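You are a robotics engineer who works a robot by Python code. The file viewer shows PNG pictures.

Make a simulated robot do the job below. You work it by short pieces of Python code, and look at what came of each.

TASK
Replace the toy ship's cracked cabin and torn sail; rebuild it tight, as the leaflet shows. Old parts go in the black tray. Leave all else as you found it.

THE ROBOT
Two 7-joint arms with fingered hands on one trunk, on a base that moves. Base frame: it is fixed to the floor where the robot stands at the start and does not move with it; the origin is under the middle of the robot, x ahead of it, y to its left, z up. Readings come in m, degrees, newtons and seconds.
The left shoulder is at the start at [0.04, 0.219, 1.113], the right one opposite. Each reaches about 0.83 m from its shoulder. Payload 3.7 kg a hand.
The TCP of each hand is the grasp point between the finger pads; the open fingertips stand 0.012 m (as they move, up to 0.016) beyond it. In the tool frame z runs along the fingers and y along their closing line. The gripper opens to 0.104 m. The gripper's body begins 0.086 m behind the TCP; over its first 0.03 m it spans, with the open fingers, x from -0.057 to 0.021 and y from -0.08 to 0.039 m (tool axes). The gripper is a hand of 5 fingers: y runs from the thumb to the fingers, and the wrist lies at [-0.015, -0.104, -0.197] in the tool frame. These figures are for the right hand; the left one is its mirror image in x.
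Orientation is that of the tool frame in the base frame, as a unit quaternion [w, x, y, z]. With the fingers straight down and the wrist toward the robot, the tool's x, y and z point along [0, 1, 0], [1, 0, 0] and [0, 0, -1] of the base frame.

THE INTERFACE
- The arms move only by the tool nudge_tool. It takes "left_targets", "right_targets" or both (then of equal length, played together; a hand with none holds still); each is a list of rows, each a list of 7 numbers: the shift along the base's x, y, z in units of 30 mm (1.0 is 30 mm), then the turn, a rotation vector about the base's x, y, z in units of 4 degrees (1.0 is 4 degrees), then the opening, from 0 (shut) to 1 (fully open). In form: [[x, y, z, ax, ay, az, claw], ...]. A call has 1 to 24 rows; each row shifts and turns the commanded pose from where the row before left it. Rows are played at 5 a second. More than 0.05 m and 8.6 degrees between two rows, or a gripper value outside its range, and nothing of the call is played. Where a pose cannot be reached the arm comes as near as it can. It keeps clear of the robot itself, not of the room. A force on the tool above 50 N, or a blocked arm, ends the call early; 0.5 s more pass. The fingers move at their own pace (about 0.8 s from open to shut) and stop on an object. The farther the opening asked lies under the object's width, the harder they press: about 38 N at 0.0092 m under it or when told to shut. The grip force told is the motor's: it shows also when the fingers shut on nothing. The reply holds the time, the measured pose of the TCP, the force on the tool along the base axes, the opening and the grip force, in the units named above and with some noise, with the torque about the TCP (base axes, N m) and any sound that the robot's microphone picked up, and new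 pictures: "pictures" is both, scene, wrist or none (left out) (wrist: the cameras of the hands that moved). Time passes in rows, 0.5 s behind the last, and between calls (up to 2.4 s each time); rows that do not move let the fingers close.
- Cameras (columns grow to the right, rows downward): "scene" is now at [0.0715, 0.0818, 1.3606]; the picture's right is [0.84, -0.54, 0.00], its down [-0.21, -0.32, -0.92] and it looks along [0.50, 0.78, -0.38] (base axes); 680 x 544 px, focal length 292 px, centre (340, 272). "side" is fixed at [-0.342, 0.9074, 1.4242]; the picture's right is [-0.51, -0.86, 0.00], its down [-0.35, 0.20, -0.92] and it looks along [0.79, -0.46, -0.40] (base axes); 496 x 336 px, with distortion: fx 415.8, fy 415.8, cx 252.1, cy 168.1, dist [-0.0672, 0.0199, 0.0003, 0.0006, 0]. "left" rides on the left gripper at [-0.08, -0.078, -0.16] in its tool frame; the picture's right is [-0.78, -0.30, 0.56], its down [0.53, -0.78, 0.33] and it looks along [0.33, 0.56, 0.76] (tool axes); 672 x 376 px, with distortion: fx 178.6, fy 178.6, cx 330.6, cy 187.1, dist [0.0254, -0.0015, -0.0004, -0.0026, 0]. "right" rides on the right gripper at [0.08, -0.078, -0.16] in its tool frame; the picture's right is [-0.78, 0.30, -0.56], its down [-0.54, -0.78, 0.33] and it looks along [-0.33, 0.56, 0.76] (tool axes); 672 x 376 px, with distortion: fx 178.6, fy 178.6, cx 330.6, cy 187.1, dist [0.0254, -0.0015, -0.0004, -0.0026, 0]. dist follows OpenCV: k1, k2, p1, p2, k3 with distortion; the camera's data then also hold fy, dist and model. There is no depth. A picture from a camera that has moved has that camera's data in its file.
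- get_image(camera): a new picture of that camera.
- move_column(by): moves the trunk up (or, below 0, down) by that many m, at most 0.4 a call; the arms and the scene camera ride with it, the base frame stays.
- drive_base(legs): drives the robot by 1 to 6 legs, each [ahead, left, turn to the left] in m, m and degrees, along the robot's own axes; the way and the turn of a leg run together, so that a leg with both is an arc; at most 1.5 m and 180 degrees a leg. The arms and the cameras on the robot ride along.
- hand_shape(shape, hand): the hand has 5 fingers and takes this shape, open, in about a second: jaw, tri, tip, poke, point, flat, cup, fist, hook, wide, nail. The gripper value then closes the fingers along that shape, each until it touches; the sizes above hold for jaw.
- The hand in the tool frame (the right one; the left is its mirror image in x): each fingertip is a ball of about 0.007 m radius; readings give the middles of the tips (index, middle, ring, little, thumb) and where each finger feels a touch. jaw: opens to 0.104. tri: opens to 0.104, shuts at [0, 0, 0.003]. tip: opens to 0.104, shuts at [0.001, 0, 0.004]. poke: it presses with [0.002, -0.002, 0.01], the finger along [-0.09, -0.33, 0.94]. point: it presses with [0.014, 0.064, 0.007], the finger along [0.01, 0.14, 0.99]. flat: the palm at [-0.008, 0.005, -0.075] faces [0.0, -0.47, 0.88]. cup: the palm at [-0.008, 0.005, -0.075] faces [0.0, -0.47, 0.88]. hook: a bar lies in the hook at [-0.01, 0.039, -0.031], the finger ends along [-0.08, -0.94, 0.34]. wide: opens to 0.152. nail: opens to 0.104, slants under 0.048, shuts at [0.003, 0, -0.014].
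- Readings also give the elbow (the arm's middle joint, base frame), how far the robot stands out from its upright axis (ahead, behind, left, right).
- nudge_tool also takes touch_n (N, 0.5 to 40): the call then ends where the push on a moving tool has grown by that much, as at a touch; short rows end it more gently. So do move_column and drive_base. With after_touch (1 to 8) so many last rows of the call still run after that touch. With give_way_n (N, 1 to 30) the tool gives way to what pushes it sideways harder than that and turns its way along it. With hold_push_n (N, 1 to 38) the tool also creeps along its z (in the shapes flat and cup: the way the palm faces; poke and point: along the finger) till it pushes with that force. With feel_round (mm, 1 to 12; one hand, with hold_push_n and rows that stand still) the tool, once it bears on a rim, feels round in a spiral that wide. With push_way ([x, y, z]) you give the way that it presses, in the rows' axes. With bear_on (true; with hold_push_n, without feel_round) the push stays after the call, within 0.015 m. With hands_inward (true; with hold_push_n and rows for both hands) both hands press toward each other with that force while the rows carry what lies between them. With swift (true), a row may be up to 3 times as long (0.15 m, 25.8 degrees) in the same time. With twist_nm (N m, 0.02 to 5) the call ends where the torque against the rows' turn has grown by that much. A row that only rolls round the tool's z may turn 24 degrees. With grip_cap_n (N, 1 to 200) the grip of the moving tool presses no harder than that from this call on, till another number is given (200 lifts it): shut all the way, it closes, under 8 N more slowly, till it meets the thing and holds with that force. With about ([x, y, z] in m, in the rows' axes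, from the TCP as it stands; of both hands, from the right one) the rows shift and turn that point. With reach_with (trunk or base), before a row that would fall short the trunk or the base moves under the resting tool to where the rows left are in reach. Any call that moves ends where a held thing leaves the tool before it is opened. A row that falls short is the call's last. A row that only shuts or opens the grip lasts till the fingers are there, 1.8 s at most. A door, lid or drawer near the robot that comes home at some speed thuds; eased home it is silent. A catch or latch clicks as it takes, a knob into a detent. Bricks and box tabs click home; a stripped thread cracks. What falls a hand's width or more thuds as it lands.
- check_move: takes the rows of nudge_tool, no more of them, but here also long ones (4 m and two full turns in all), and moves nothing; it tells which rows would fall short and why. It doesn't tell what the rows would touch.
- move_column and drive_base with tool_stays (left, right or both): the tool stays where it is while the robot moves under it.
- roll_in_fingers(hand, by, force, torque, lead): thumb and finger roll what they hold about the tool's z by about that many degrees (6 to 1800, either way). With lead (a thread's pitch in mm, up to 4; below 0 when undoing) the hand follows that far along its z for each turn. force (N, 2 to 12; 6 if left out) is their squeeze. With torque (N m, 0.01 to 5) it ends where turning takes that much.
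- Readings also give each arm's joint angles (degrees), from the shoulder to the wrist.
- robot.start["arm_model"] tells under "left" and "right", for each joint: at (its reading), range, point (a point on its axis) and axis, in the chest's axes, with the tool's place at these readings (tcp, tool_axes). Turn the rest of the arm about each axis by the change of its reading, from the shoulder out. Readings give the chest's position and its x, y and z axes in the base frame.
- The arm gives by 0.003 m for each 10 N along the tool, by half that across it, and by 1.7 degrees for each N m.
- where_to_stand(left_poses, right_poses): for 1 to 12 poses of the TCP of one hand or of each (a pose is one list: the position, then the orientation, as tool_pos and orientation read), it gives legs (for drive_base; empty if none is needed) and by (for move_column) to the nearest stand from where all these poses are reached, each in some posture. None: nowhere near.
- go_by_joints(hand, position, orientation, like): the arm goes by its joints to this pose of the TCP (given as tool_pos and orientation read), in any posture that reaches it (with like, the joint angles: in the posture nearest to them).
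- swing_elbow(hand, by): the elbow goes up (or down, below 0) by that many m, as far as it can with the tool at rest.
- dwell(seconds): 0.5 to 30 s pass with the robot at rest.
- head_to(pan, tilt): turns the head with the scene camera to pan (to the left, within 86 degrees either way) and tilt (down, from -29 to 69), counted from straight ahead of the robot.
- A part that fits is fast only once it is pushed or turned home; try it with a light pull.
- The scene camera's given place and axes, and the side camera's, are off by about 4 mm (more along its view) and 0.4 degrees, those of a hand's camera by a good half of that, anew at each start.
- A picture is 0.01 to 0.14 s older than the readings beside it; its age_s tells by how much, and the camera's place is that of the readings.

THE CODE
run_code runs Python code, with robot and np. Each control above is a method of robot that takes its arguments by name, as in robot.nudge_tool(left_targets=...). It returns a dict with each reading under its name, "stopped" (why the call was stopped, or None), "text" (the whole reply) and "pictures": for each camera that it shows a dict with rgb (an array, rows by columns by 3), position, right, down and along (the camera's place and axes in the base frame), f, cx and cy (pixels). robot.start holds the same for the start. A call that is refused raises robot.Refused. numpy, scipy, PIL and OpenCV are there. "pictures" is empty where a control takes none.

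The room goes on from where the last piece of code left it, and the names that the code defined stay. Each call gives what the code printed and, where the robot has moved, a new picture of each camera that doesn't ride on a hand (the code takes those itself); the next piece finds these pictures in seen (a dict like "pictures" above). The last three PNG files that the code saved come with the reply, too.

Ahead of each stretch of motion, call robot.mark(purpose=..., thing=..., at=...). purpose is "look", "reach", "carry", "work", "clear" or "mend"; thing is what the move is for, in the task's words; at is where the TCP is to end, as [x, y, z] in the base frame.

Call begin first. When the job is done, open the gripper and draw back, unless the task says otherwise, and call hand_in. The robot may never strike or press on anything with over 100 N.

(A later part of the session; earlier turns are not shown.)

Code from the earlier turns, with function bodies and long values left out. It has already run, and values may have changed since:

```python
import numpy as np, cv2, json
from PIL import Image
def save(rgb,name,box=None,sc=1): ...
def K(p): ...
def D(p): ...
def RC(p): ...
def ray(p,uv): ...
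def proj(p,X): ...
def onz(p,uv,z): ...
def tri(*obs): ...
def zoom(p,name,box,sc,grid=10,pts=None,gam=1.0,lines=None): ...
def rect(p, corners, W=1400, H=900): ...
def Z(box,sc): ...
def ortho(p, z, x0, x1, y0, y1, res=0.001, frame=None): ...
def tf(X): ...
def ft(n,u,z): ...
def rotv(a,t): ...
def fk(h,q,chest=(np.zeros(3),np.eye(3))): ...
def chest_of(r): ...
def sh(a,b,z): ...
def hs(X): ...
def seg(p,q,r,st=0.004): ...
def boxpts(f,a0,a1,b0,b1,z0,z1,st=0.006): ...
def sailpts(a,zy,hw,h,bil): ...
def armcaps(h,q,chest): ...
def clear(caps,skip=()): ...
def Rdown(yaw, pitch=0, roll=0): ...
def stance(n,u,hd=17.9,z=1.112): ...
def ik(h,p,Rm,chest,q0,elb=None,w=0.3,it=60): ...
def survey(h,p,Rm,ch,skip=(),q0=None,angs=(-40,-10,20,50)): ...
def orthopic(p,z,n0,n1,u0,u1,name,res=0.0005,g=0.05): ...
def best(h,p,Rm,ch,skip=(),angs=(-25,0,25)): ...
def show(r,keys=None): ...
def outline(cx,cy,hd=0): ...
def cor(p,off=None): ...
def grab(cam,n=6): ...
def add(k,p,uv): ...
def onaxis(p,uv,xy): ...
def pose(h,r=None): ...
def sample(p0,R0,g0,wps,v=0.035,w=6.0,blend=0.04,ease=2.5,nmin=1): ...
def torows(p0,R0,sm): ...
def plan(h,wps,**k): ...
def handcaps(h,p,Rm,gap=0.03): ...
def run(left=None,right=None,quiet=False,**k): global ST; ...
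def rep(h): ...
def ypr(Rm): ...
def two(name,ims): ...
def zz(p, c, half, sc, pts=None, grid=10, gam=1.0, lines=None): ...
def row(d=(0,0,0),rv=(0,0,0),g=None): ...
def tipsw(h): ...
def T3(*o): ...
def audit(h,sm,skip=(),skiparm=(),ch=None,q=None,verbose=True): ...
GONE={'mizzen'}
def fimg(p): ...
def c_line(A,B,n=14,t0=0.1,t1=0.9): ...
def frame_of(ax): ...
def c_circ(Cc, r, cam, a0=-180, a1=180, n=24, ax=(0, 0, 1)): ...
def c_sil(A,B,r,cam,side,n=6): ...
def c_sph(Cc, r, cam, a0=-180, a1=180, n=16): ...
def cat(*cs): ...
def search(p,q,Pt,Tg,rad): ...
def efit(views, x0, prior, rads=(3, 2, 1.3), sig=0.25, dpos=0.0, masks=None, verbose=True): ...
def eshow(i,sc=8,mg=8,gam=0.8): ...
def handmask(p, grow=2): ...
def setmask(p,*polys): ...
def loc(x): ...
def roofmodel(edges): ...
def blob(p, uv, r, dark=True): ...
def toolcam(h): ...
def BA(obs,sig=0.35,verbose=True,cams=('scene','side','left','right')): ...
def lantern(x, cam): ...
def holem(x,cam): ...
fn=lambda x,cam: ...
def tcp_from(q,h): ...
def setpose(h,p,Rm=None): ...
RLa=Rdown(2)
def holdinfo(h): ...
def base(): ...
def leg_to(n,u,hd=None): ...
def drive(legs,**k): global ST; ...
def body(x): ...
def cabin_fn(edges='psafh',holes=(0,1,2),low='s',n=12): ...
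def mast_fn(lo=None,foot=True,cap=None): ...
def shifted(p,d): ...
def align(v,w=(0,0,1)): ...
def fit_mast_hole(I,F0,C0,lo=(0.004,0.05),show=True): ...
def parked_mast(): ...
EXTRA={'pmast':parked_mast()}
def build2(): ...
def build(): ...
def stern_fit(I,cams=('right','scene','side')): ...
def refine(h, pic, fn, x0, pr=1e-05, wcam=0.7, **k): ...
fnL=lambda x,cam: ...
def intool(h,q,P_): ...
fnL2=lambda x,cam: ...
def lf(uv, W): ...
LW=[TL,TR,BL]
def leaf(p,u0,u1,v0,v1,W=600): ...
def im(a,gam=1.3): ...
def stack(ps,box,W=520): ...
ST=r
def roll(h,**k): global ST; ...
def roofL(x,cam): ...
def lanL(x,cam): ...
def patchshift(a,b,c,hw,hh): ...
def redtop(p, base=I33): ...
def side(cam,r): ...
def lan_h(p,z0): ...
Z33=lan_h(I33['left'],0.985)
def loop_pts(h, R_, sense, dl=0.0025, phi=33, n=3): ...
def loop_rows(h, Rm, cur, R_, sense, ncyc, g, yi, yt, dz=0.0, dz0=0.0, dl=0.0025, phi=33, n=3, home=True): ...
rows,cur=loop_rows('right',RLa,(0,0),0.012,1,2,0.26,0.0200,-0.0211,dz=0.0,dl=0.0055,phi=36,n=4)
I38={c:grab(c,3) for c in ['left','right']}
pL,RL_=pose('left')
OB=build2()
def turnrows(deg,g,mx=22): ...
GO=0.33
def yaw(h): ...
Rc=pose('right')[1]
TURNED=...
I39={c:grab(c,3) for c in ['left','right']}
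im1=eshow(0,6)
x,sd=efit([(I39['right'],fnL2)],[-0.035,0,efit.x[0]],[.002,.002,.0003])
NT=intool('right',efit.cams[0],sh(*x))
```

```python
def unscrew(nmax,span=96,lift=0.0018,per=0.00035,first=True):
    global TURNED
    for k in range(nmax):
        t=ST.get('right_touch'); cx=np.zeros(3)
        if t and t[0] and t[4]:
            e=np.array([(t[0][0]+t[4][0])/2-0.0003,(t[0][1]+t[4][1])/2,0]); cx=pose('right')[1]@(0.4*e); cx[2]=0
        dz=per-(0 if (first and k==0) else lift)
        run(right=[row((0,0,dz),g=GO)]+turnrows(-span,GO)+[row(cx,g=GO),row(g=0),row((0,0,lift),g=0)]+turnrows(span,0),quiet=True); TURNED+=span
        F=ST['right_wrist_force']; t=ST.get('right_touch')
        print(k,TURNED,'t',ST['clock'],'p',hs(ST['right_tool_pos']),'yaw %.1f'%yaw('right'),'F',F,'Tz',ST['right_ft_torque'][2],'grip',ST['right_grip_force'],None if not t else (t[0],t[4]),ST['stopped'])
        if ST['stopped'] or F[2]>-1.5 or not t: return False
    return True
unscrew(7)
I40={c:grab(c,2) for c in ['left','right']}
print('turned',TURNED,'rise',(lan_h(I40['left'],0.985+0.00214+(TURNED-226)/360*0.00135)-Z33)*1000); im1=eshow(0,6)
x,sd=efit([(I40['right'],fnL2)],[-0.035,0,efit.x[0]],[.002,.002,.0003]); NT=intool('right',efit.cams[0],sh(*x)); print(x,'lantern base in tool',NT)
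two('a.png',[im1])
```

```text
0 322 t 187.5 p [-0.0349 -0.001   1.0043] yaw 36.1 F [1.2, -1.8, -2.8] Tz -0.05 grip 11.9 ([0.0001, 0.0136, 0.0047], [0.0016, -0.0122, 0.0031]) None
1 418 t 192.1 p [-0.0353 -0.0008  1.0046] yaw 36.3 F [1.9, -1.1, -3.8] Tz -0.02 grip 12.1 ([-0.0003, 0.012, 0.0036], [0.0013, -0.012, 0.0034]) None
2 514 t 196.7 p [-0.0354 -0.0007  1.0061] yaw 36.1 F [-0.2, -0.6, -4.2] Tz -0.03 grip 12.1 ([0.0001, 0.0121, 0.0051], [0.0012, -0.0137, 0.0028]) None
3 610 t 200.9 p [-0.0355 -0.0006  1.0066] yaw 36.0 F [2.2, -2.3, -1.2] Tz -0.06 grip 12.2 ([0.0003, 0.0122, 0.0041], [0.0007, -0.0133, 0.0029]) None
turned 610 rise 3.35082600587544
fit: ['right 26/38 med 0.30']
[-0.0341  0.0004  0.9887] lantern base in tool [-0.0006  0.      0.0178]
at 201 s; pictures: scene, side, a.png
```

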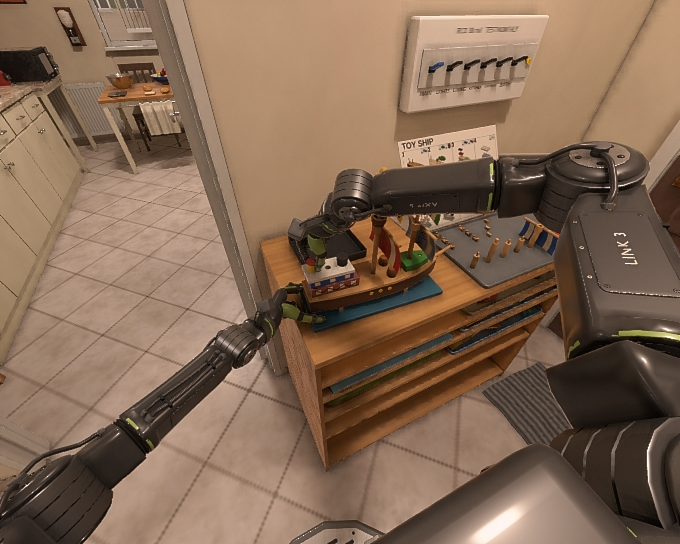

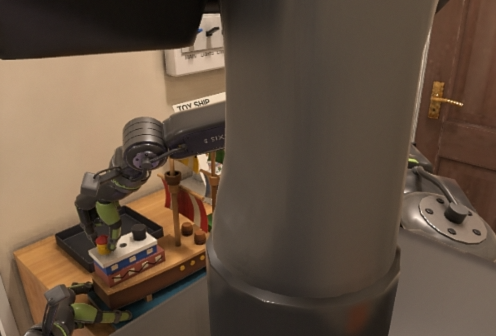

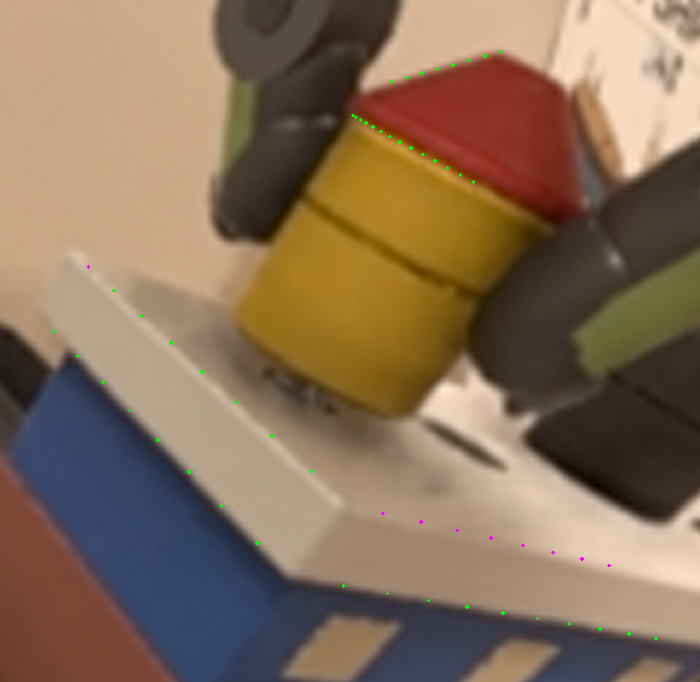

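```python
def unscrew(nmax,span=96,lift=0.002,per=0.0003,up=0.0,turn=None,thr=-1.3):
    # up: how far the hand is now lifted above its grip height
    global TURNED
    turn=turn or turnrows
    for k in range(nmax):
        t=ST.get('right_touch'); cx=np.zeros(3)
        if t and t[0] and t[4]:
            e=np.array([(t[0][0]+t[4][0])/2-0.0004,(t[0][1]+t[4][1])/2,0]); cx=pose('right')[1]@(0.35*e); cx[2]=0
        run(right=[row((0,0,per-up),g=GO)]+turn(-span,GO)+[row(cx,g=GO),row(g=0),row((0,0,lift),g=0)]+turn(span,0),quiet=True); TURNED+=span; up=lift
        F=ST['right_wrist_force']; t=ST.get('right_touch')
        print(k,TURNED,'t',ST['clock'],'p',hs(ST['right_tool_pos']),'yaw %.1f'%yaw('right'),'F',F,'Tz',ST['right_ft_torque'][2],'grip',ST['right_grip_force'],None if not t else (t[0],t[4]),ST['stopped'])
        if ST['stopped'] or not t: return 'odd',up
        if F[2]>thr:
            if pulltest(): up+=0.0015
            else: return 'free',up+0.0015
    return 'held',up
def pulltest(d=0.0015):
    run(right=[row((0,0,d),g=0),row(g=0),row(g=0),row(g=0)],quiet=True); m=ST['right_mean force']; print('  pull',m,ST['right_wrist_force']); return m[2]<-1.8
UP=0.0018
if pulltest():
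    state,UP=unscrew(8,up=UP+0.0015+0.0005); print(state,UP)
I41={c:grab(c,2) for c in ['left','right']}
print('turned',TURNED,'rise',(lan_h(I41['left'],0.985+0.00335+(TURNED-610)/360*0.00115)-Z33)*1000); im1=eshow(0,6)
x,sd=efit([(I41['right'],fnL2)],[-0.035,0,efit.x[0]],[.002,.002,.0003]); NT=intool('right',efit.cams[0],sh(*x)); print(x,'lantern base in tool',NT)
two('a.png',[im1])
```

```text
pull [2.37, -1.02, -2.33] [2.5, -0.2, -2.5]
0 706 t 207.0 p [-0.0357 -0.0007  1.0043] yaw 36.1 F [-1.2, -0.5, 0.0] Tz 0.02 grip 12.1 ([-0.0001, 0.0133, 0.0027], [0.0009, -0.0122, 0.0029]) None
  pull [-1.11, -0.38, -0.42] [-0.7, -0.2, -1.6]
free 0.0035
turned 706 rise 4.731311847998687
fit: ['right 26/38 med 0.22']
[-0.0344  0.0008  0.9902] lantern base in tool [-0.0009  0.0012  0.0171]
at 208 s; pictures: scene, side, a.png
```

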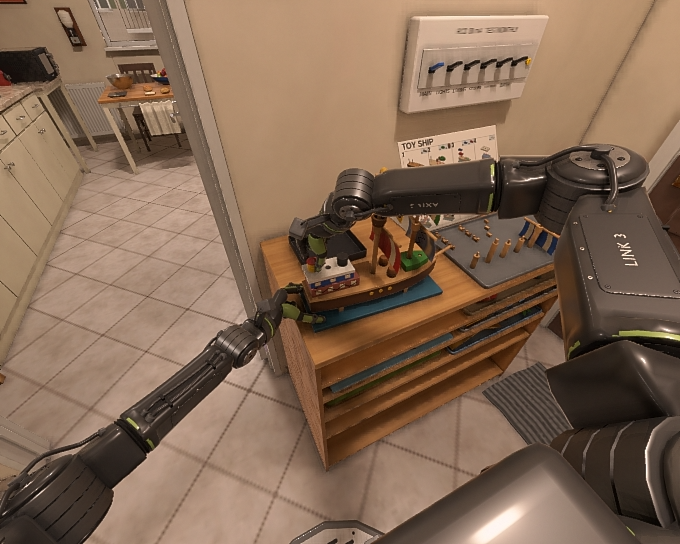

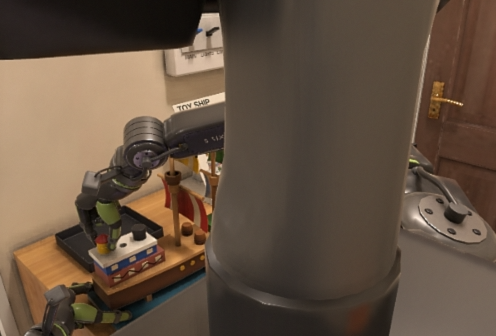

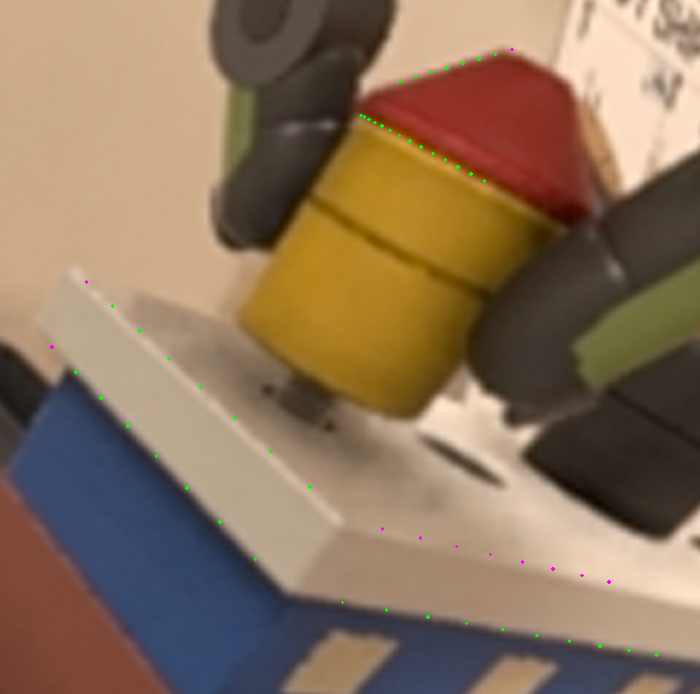

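```python
import inspect
J0={c:grab(c,2) for c in ['scene','side','left','right']}
def toim(p,sc=1):
    im=Image.fromarray(np.clip(p['rgb'],0,255).astype(np.uint8))
    return im.resize((int(im.width*sc),int(im.height*sc)),Image.LANCZOS)
two('a.png',[toim(J0['scene'],1.5),toim(J0['side'],1.5)])
two('b.png',[toim(J0['left'],1.4),toim(J0['right'],1.4)])
print(ST['text'][:3000])
```

```text
clock: 207.9
left_tool_pos: [0.3249, 0.8301, 0.8709]
left_orientation: [0.426, 0.55, 0.661, -0.282]
left_wrist_force: [0.5, 1.9, 19.9]
left_mean force: [-0.35, 1.96, 19.64]
left_still pressing with: 20
left_ft_torque: [-0.16, -0.1, -0.01]
left_finger_gap: 0.0937
left_grip_force: 0.6
left_shape: tri
left_fingertips: [[-0.0082, 0.0508, 0.0048], [0.0034, 0.0565, 0.0028], [0.025, -0.0069, -0.0573], [0.0359, -0.0075, -0.0639], [-0.01, -0.0523, 0.0035]]
left_touch: [-, [0.006, 0.0585, 0.0095], -, -, [-0.0069, -0.0578, 0.0098]]
left_joint angles: [49.1, 7.1, -72.7, 64.0, 36.3, -10.4, 80.6]
left_elbow: [-0.0681, 1.1396, 0.9984]
right_tool_pos: [0.3238, 0.8204, 1.0068]
right_orientation: [0.001, 0.454, 0.891, 0.001]
right_wrist_force: [-0.7, -0.2, -1.6]
right_mean force: [-1.11, -0.38, -0.42]
right_ft_torque: [-0.04, 0.03, -0.02]
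right_finger_gap: 0.0211
right_grip_force: 12.3
right_shape: tip
right_fingertips: [[0.0001, 0.0171, 0.0044], [-0.0085, -0.0031, -0.0584], [-0.0251, -0.005, -0.0652], [-0.037, -0.0058, -0.0705], [0.0004, -0.0171, 0.0027]]
right_touch: [[0.0001, 0.0138, 0.0026], -, -, -, [0.0022, -0.0117, 0.003]]
right_joint angles: [105.7, 46.0, -111.7, 98.7, -105.4, 48.1, -137.4]
right_elbow: [0.1192, 0.4858, 1.2622]
right joints allow a turn about the tool's z of: [160.0, -10.0]
trunk travel left (down, up): [-0.442, 0.03]
robot x, y, heading: [-0.2679, 0.826, 17.3]
stands out: [0.644, 0.314, 0.314, 0.51]
chest position: [-0.2656, 0.8246, 1.2042]
chest axes: [[0.9547, 0.2976, -0.0004], [-0.2976, 0.9547, 0.0002], [0.0005, -0.0001, 1.0]]
head pan, tilt: [-24.1, 42.0]
at 208 s; pictures: a.png, b.png
```

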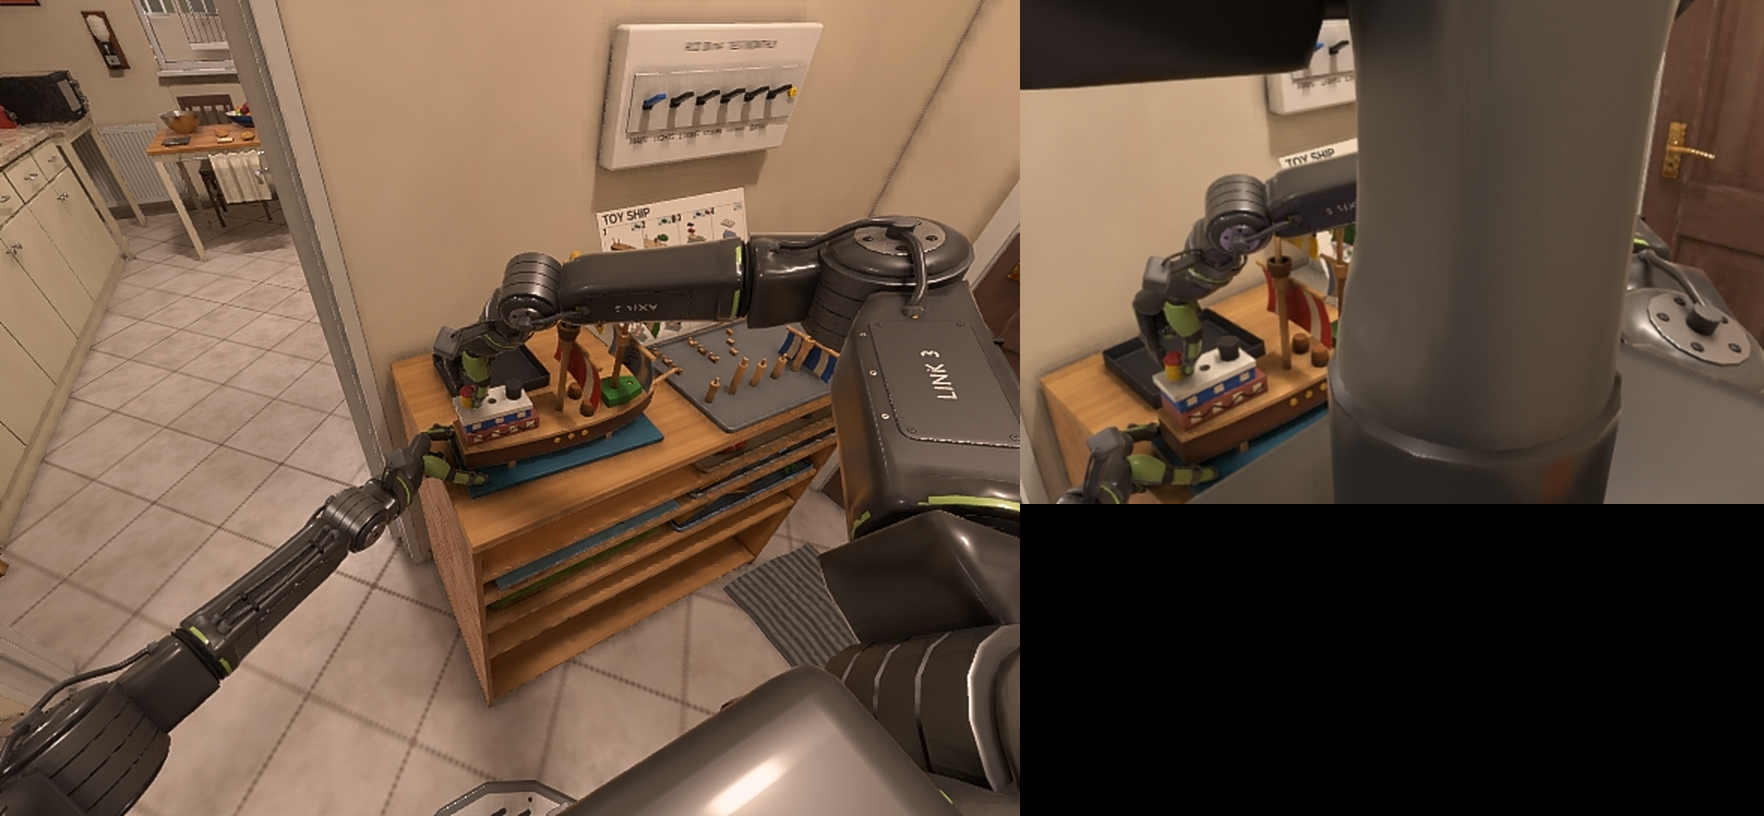

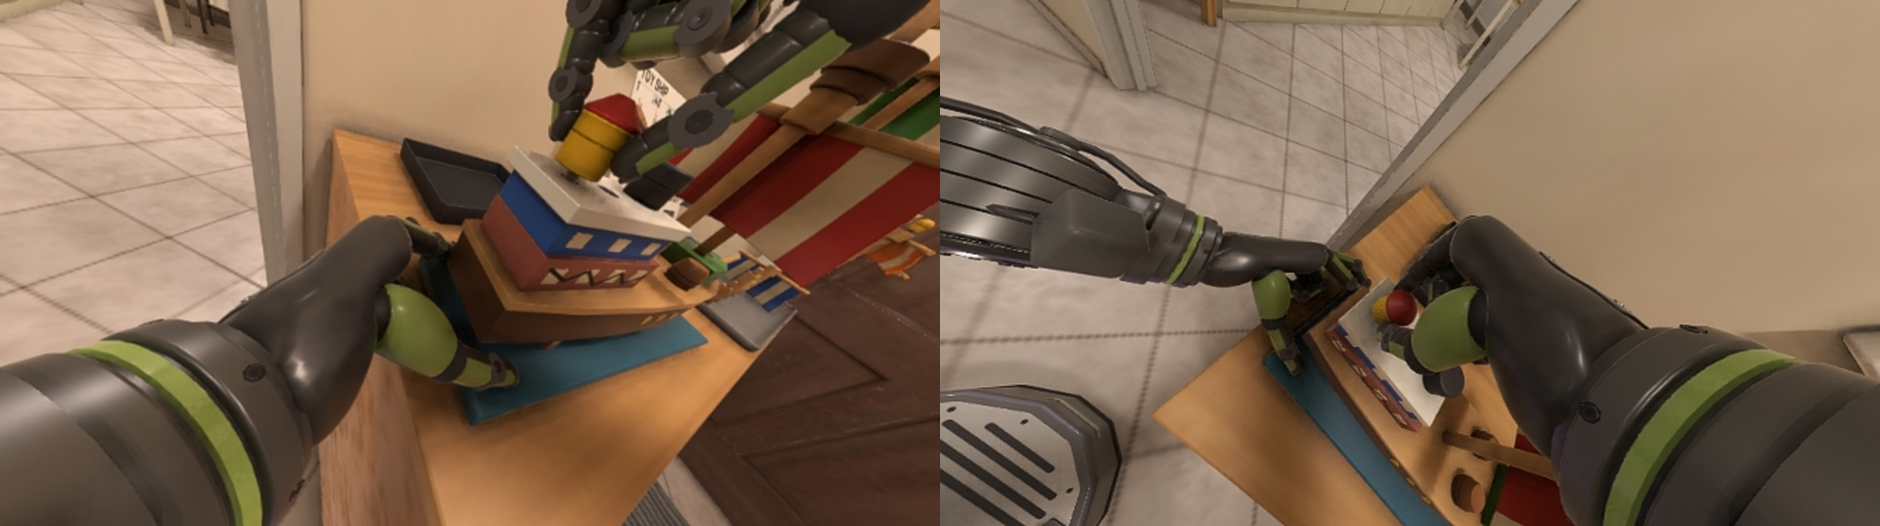

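```python
cands=[]
cen=(np.array(LW[1])+np.array(LW[2]))/2
for k,v in list(globals().items()):
    if isinstance(v,dict) and k.startswith('I') and k[1:].isdigit():
        for c,p in v.items():
            if isinstance(p,dict) and 'rgb' in p:
                try:
                    uv=proj(cor(p),np.array([LW[0],LW[1],LW[2],np.array(LW[1])+LW[2]-np.array(LW[0])]))
                except Exception as e: continue
                H,W=p['rgb'].shape[:2]
                if ((uv>=0).all() and (uv[:,0]<W).all() and (uv[:,1]<H).all() and (cen-p['position'])@p['along']>0):
                    ar=cv2.contourArea(uv[[0,1,3,2]].astype(np.float32)); cands.append((round(ar),k,c))
cands.sort(reverse=True); print(cands[:12])
ims=[]
for ar,k,c in cands[:3]:
    a=leaf(globals()[k][c],0,1,0,1,1100); ims.append(Image.fromarray(np.clip(a,0,255).astype(np.uint8)))
for n_,i_ in zip('abc',ims): i_.save(n_+'.png')
```

```text
[(17797, 'I22', 'scene'), (17797, 'I20', 'scene'), (17796, 'I21', 'scene'), (17786, 'I19', 'scene'), (17762, 'I23', 'scene'), (17676, 'I18', 'scene'), (16469, 'I34', 'right'), (13708, 'I18', 'right'), (9816, 'I16', 'right'), (9174, 'I25', 'side'), (9174, 'I22', 'side'), (9174, 'I20', 'side')]
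at 208 s; pictures: a.png, b.png, c.png
```

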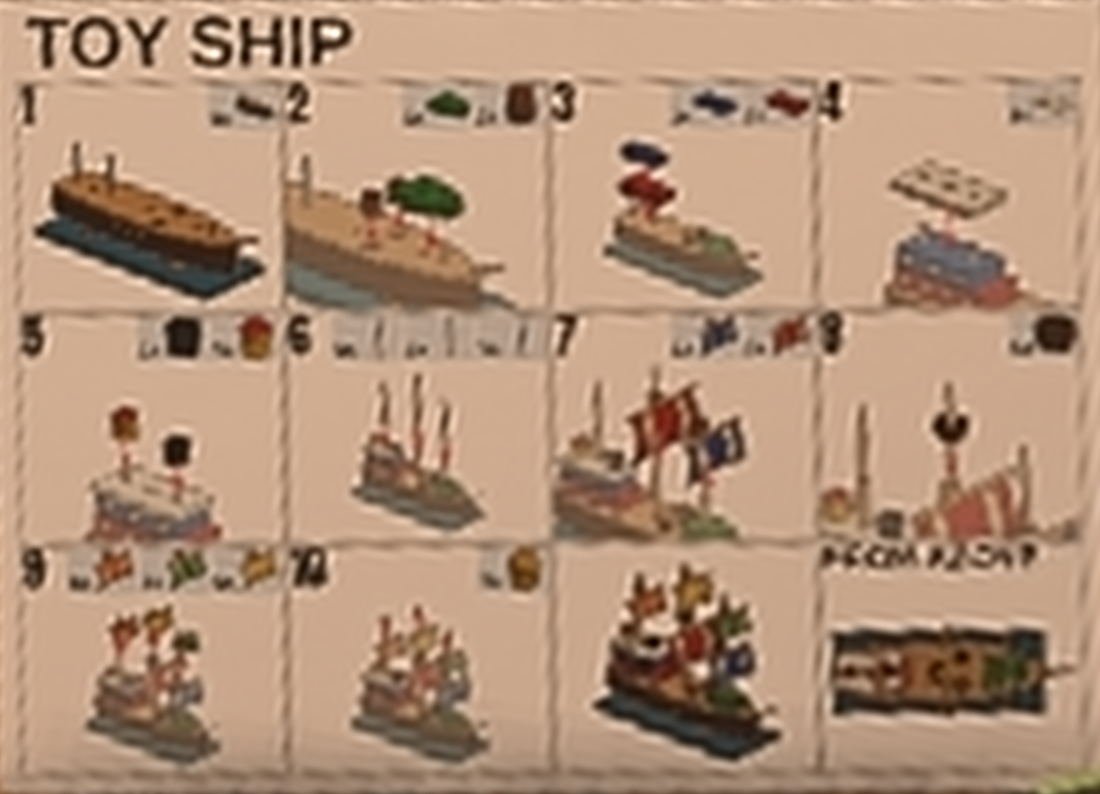

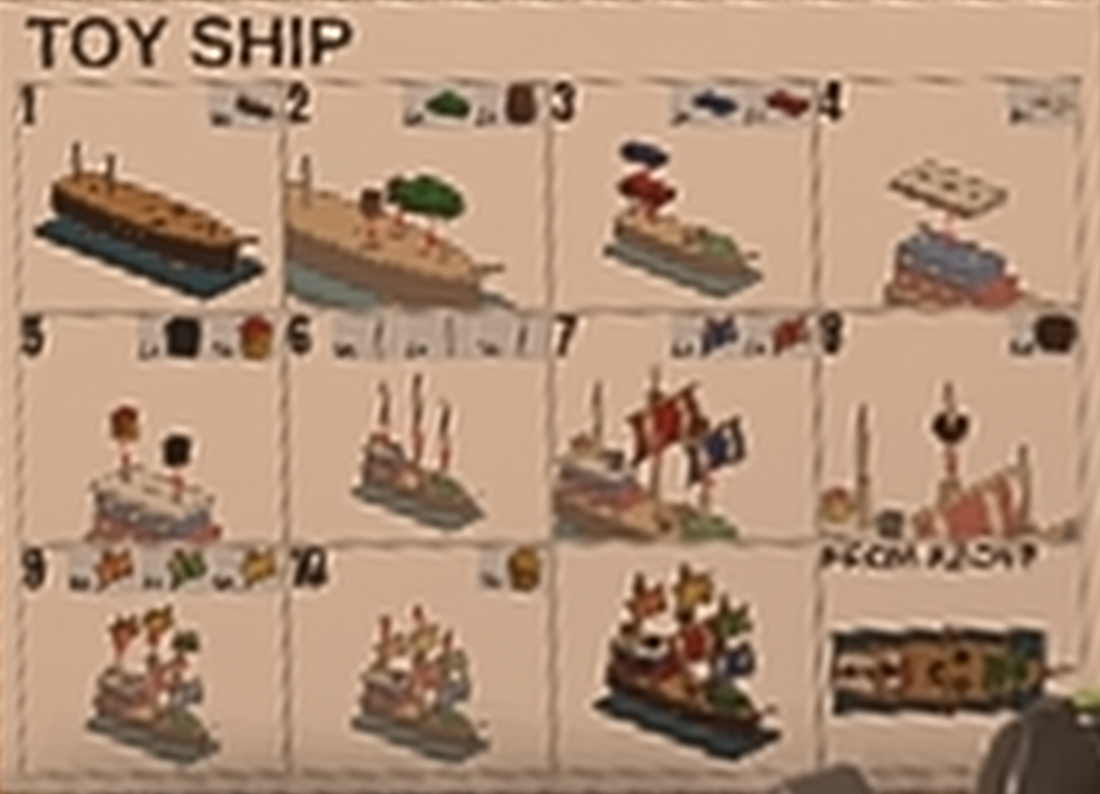

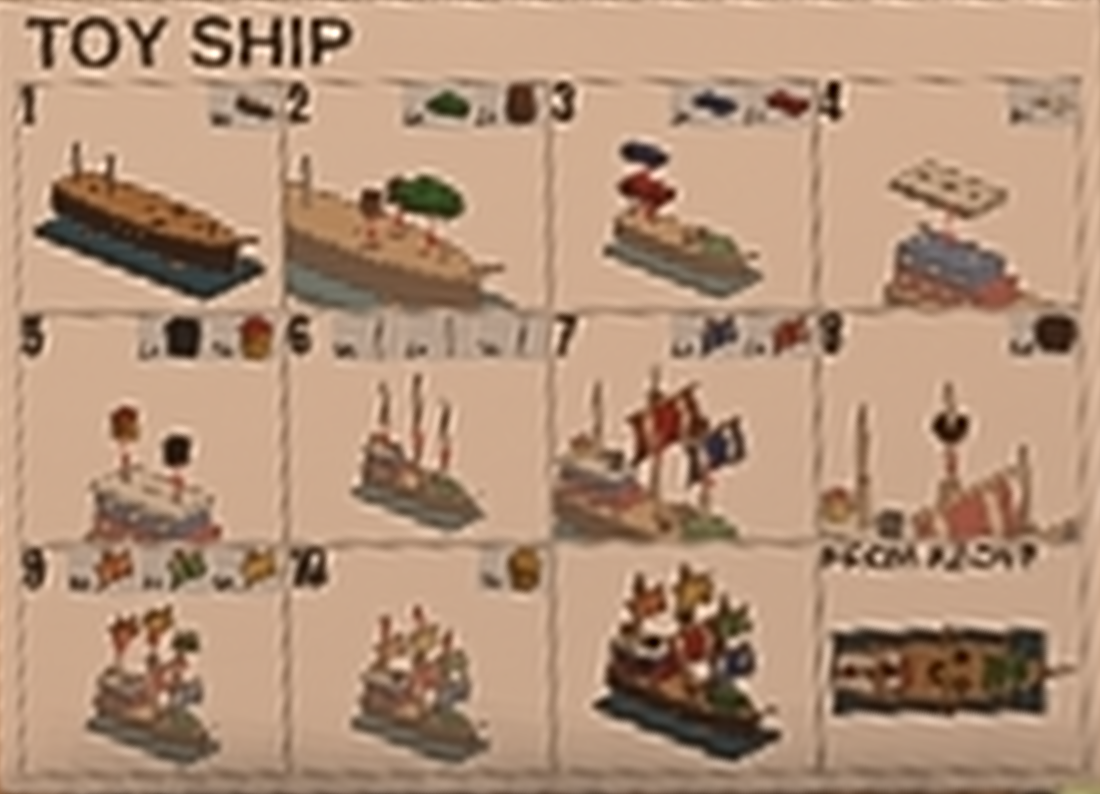

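```python
print(OB.keys(), EXTRA.keys(), GONE)
print('stud aft',tf(sh(-0.035,0,0.985)),'stud fwd',tf(sh(0.035,0,0.985)),'plate corners',tf(sh(-0.06,-0.068,0.86)),tf(sh(0.297,-0.068,0.86)))
print('left tips',[np.round(tf(t),3) for t in tipsw('left')])
p,Rm=pose('right'); print(tf(p),ypr(Rm))
ch=chest_of(ST)
for n_,u_ in [(0.457,0.685),(0.455,0.66),(0.453,0.625),(0.452,0.59)]:
  for yw in (36,15,-5):
    P_=ft(n_,u_,0.872); 
    sm,rows=plan('right',[(p+[0,0,0.03],Rdown(36),0,0.012),(ft(n_,u_,1.02),Rdown(yw),0),(P_,Rdown(yw),0)],v=0.03)
    print(n_,u_,yw,end=' '); audit('right',sm[6:],skip=('table',))
```

```text
dict_keys(['main', 'foremast', 'forecap', 'green', 'bluesail', 'hull', 'cabins', 'lantern', 'funnel', 'dowels', 'pegs', 'newsail', 'leaflet', 'wall', 'blacktray', 'table', 'plate', 'pmast', 'lefthand']) dict_keys(['pmast', 'lefthand']) {'mizzen'}
stud aft [0.5619 0.6804 0.985 ] stud fwd [0.5571 0.6106 0.985 ] plate corners [0.4957 0.71   0.86  ] [0.4713 0.3539 0.86  ]
left tips [array([0.614, 0.678, 0.881]), array([0.621, 0.685, 0.872]), array([0.561, 0.753, 0.876]), array([0.562, 0.764, 0.869]), array([0.511, 0.686, 0.873])]
[0.5603 0.6812 1.0068] [36.    0.15  0.05]
0.457 0.685 36 right 8 rows; hand (0.019, 'middle', 'plate', 7) arm (0.102, 'fore2', 'main', 7) ikerr 0.0000 q [  90   52 -118  117 -143   46 -108] margin [59 75 29 21 21 60 47] elbow [0.24 0.4  1.2 ]
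0.457 0.685 15 right 8 rows; hand (0.022, 'middle', 'plate', 7) arm (0.111, 'fore2', 'lefthand', 7) ikerr 0.0000 q [  92   46 -121  119 -146   63  -82] margin [59 69 26 19 18 46 70] elbow [0.27 0.43 1.2 ]
0.457 0.685 -5 right 11 rows; hand (0.007, 'cam', 'lefthand', 10) arm (0.086, 'fore2', 'lefthand', 10) ikerr 0.0000 q [  93   38 -122  118 -139   76  -62] margin [59 61 25 21 25 33 67] elbow [0.3  0.46 1.21]
0.455 0.66 36 right 8 rows; hand (0.02, 'middle', 'plate', 7) arm (0.095, 'fore2', 'main', 7) ikerr 0.0000 q [  91   57 -119  118 -142   44 -112] margin [59 80 28 21 22 61 43] elbow [0.22 0.39 1.2 ]
0.455 0.66 15 right 8 rows; hand (0.022, 'index', 'plate', 7) arm (0.114, 'fore2', 'main', 7) ikerr 0.0000 q [  92   51 -121  120 -146   61  -85] margin [58 74 26 18 18 47 67] elbow [0.25 0.41 1.2 ]
0.455 0.66 -5 right 11 rows; hand (0.02, 'index', 'plate', 10) arm (0.102, 'fore2', 'lefthand', 10) ikerr 0.0000 q [  93   43 -122  119 -141   75  -65] margin [58 66 25 19 23 34 65] elbow [0.28 0.44 1.21]
0.453 0.625 36 right 9 rows; hand (0.019, 'little', 'hull', 7) arm (0.08, 'fore2', 'main', 7) ikerr 0.0000 q [  92   62 -120  117 -139   40 -119] margin [58 80 27 21 25 62 37] elbow [0.2  0.37 1.2 ]
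0.453 0.625 15 right 9 rows; hand (0.022, 'middle', 'plate', 8) arm (0.106, 'fore2', 'main', 8) ikerr 0.0000 q [  93   57 -122  120 -147   57  -90] margin [57 80 25 18 17 50 58] elbow [0.22 0.39 1.2 ]
0.453 0.625 -5 right 11 rows; hand (0.02, 'index', 'plate', 10) arm (0.107, 'fore2', 'main', 0) ikerr 0.0000 q [  94   50 -123  120 -143   72  -69] margin [57 73 24 18 21 36 63] elbow [0.25 0.41 1.21]
0.452 0.59 36 right 9 rows; hand (0.016, 'little', 'hull', 7) arm (0.069, 'fore2', 'main', 7) ikerr 0.0000 q [  93   67 -121  115 -134   36 -127] margin [57 75 26 23 30 62 29] elbow [0.17 0.36 1.2 ]
0.452 0.59 15 right 9 rows; hand (0.01, 'knuck', 'main', 3) arm (0.091, 'fore2', 'main', 7) ikerr 0.0000 q [  94   63 -123  119 -146   52  -96] margin [57 79 24 19 18 52 52] elbow [0.19 0.37 1.2 ]
0.452 0.59 -5 right 11 rows; hand (0.014, 'knuck', 'main', 5) arm (0.1, 'fore2', 'main', 0) ikerr 0.0000 q [  94   56 -124  120 -144   68  -74] margin [57 77 23 18 20 38 60] elbow [0.23 0.39 1.21]
at 208 s; pictures: none, as the robot has not moved
```

```python
J0={c:grab(c,3) for c in ['scene','left','right']}
Ls=[[ft(0.42,u,0.854) for u in np.linspace(0.3,0.73,20)],[ft(n,0.73,0.854) for n in np.linspace(0.42,0.9,20)],[sh(a,-0.068,0.8625) for a in np.linspace(-0.06,0.297,20)],[sh(a,-0.068,0.854) for a in np.linspace(-0.06,0.297,20)]]
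two('a.png',[zz(J0['right'],(230,290),(90,80),5,lines=Ls,grid=0),zz(J0['scene'],(370,330),(100,70),4,lines=Ls,grid=0)])
two('b.png',[zz(J0['left'],(400,240),(170,130),4,lines=Ls,grid=0)])
p,Rm=pose('right')
for n_,u_ in [(0.450,0.575),(0.447,0.535)]:
  for yw in (15,0,-15):
    P_=ft(n_,u_,0.872); 
    sm,rows=plan('right',[(p+[0,0,0.03],Rdown(36),0,0.012),(ft(0.44,0.64,1.02),Rdown(yw),0),(ft(n_-0.01,u_,0.93),Rdown(yw),0),(P_,Rdown(yw),0)],v=0.03)
    print(n_,u_,yw,end=' '); audit('right',sm[5:],skip=('table',))
```

```text
right box (140, 210) sc 5
scene box (270, 260) sc 4
left box (230, 110) sc 4
0.45 0.575 15 right 10 rows; hand (0.016, 'knuck', 'main', 7) arm (0.087, 'fore2', 'main', 9) ikerr 0.0000 q [  95   65 -124  119 -146   50  -98] margin [57 77 23 15 18 48 55] elbow [0.18 0.36 1.2 ]
0.45 0.575 0 right 12 rows; hand (0.02, 'index', 'plate', 11) arm (0.098, 'fore2', 'main', 11) ikerr 0.0000 q [  95   60 -125  120 -146   62  -80] margin [57 73 22 15 18 38 56] elbow [0.21 0.37 1.21]
0.45 0.575 -15 right 15 rows; hand (0.013, 'index', 'lantern', 0) arm (0.097, 'fore2', 'main', 0) ikerr 0.0000 q [  96   55 -125  119 -141   73  -66] margin [57 71 22 17 23 28 54] elbow [0.23 0.39 1.21]
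0.447 0.535 15 right 11 rows; hand (0.0, 'knuck', 'main', 8) arm (0.082, 'fore2', 'main', 10) ikerr 0.0000 q [  96   72 -125  117 -143   45 -105] margin [57 72 22 15 21 48 54] elbow [0.15 0.35 1.2 ]
0.447 0.535 0 right 13 rows; hand (0.006, 'knuck', 'main', 10) arm (0.085, 'fore2', 'main', 12) ikerr 0.0000 q [  97   67 -126  119 -146   58  -87] margin [57 73 21 15 18 38 56] elbow [0.17 0.36 1.21]
0.447 0.535 -15 right 16 rows; hand (0.009, 'knuck', 'main', 13) arm (0.087, 'fore2', 'main', 15) ikerr 0.0000 q [  97   62 -127  118 -143   69  -71] margin [57 71 20 16 21 28 54] elbow [0.2  0.37 1.21]
at 208 s; pictures: a.png, b.png
```

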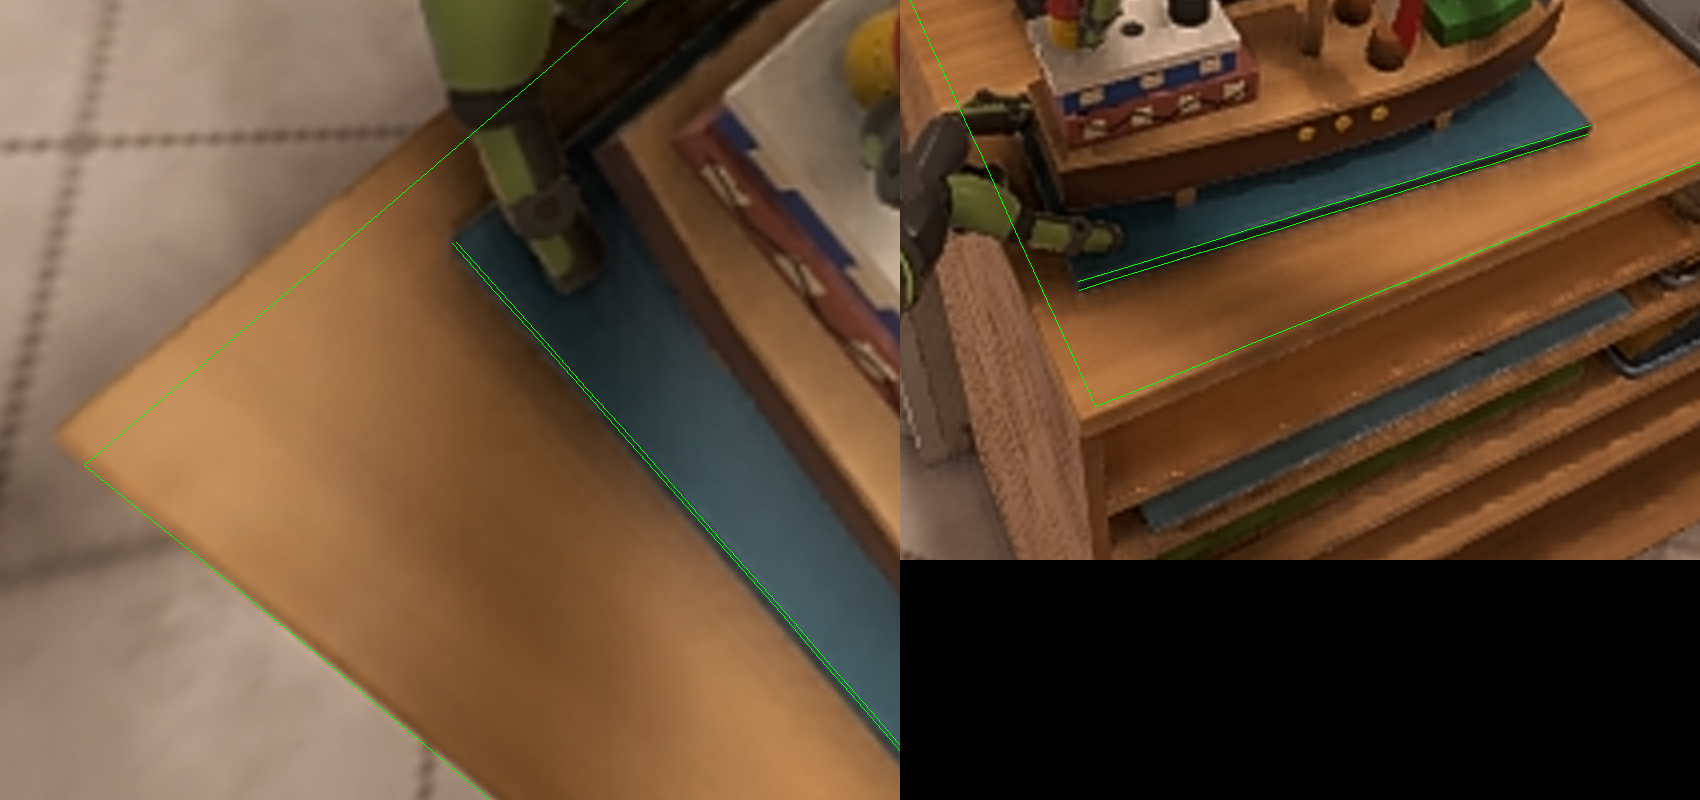

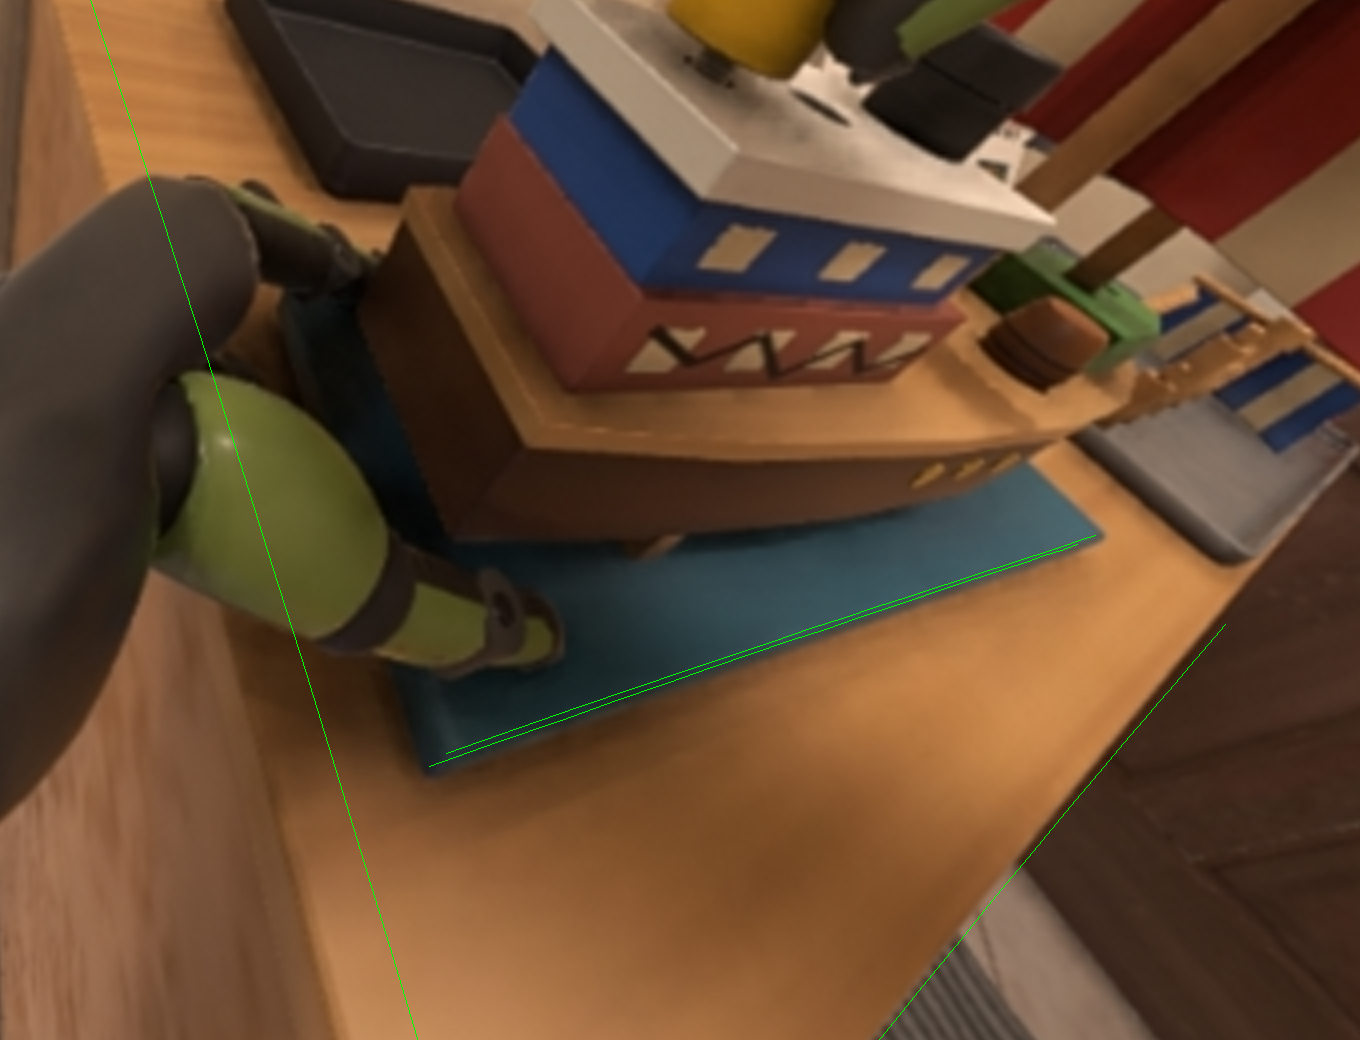

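```python
p,Rm=pose('right'); RA=Rdown(26)
PL_=ft(0.454,0.708,0.854+0.017+0.006)
sm,rows=plan('right',[(p+[0,0,0.022],Rm,0,0.008),(ft(0.47,0.70,1.035),RA,0),(ft(0.452,0.708,0.96),RA,0),(PL_,RA,0,0.022)],v=0.03,blend=0.025)
ok=audit('right',sm,skip=('table','lantern','cabins','funnel'))
for s_ in sm: print(np.round(hs(s_[0]),4),end=' ')
print(ok)
```

```text
right 15 rows; hand (-0.002, 'thumb', 'dowels', 0) arm (0.061, 'fore2', 'main', 0) ikerr 0.0000 q [  92   46 -120  120 -145   57  -91] margin [58 69 27 19 19 52 34] elbow [0.27 0.43 1.2 ]
[-0.0356 -0.0016  1.0083] [-0.0356 -0.0016  1.013 ] [-0.0356 -0.0016  1.0207] [-0.0363 -0.0061  1.0276] [-0.0394 -0.0291  1.0307] [-0.0434 -0.0578  1.0326] [-0.0472 -0.0847  1.0321] [-0.0502 -0.0983  1.0132] [-0.0527 -0.1053  0.9852] [-0.0547 -0.1105  0.9588] [-0.055  -0.1109  0.9366] [-0.0551 -0.1104  0.9153] [-0.0551 -0.1099  0.894 ] [-0.0551 -0.1096  0.8813] [-0.0551 -0.1095  0.877 ] False
at 208 s; pictures: none, as the robot has not moved
```

```python
sm,rows=plan('right',[(p+[0,0,0.034],Rm,0,0.011),(ft(0.47,0.70,1.04),RA,0),(ft(0.453,0.708,0.96),RA,0),(PL_,RA,0,0.022)],v=0.03,blend=0.025)
ok=audit('right',sm[3:],skip=('table','lantern','cabins','funnel'))
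for s_ in sm[:6]: print(np.round(hs(s_[0]),4),end=' ')
if ok:
    robot.mark(purpose='carry',thing='lantern',at=[float(x) for x in ft(0.454,0.708,0.871)])
    r=run(right=rows); holdinfo('right')
    J1={c:grab(c,3) for c in ['scene','left','right']}
    two('a.png',[zz(J1['left'],sh(0,0,0.975),(110,70),6,grid=0)])
    two('b.png',[toim(J1['left'],1.4),toim(J1['right'],1.4)])
```

```text
right 13 rows; hand (0.017, 'index', 'lefthand', 12) arm (0.075, 'fore2', 'main', 0) ikerr 0.0000 q [  92   46 -120  120 -145   57  -91] margin [57 69 27 20 19 52 33] elbow [0.27 0.43 1.2 ]
[-0.0356 -0.0016  1.0089] [-0.0356 -0.0016  1.015 ] [-0.0356 -0.0016  1.0253] [-0.0357 -0.0024  1.0352] [-0.0376 -0.0159  1.0404] [-0.0413 -0.0427  1.0404] right t 211.9 p [0.2158 0.813  0.8779] ship [-0.0545 -0.1082  0.8779] ypr [26.24 -0.35  0.08] F [0.2, -0.1, 0.0] T [-0.02, -0.01, 0.0] gap 0.0211 grip 12.3 q [91.6, 46.4, -118.6, 119.4, -144.1, 57.0, -93.1] elb [0.265 0.428 1.202]
  tips [[0.0001, 0.0171, 0.0044], [-0.0085, -0.0031, -0.0584], [0.0003, -0.0168, 0.0017]] touch [[-0.0011, 0.0126, 0.0031], None, None, None, [0.0009, -0.011, 0.0035]] meanF None
left box (315, 76) sc 6
at 212 s; pictures: scene, side, a.png, b.png
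```

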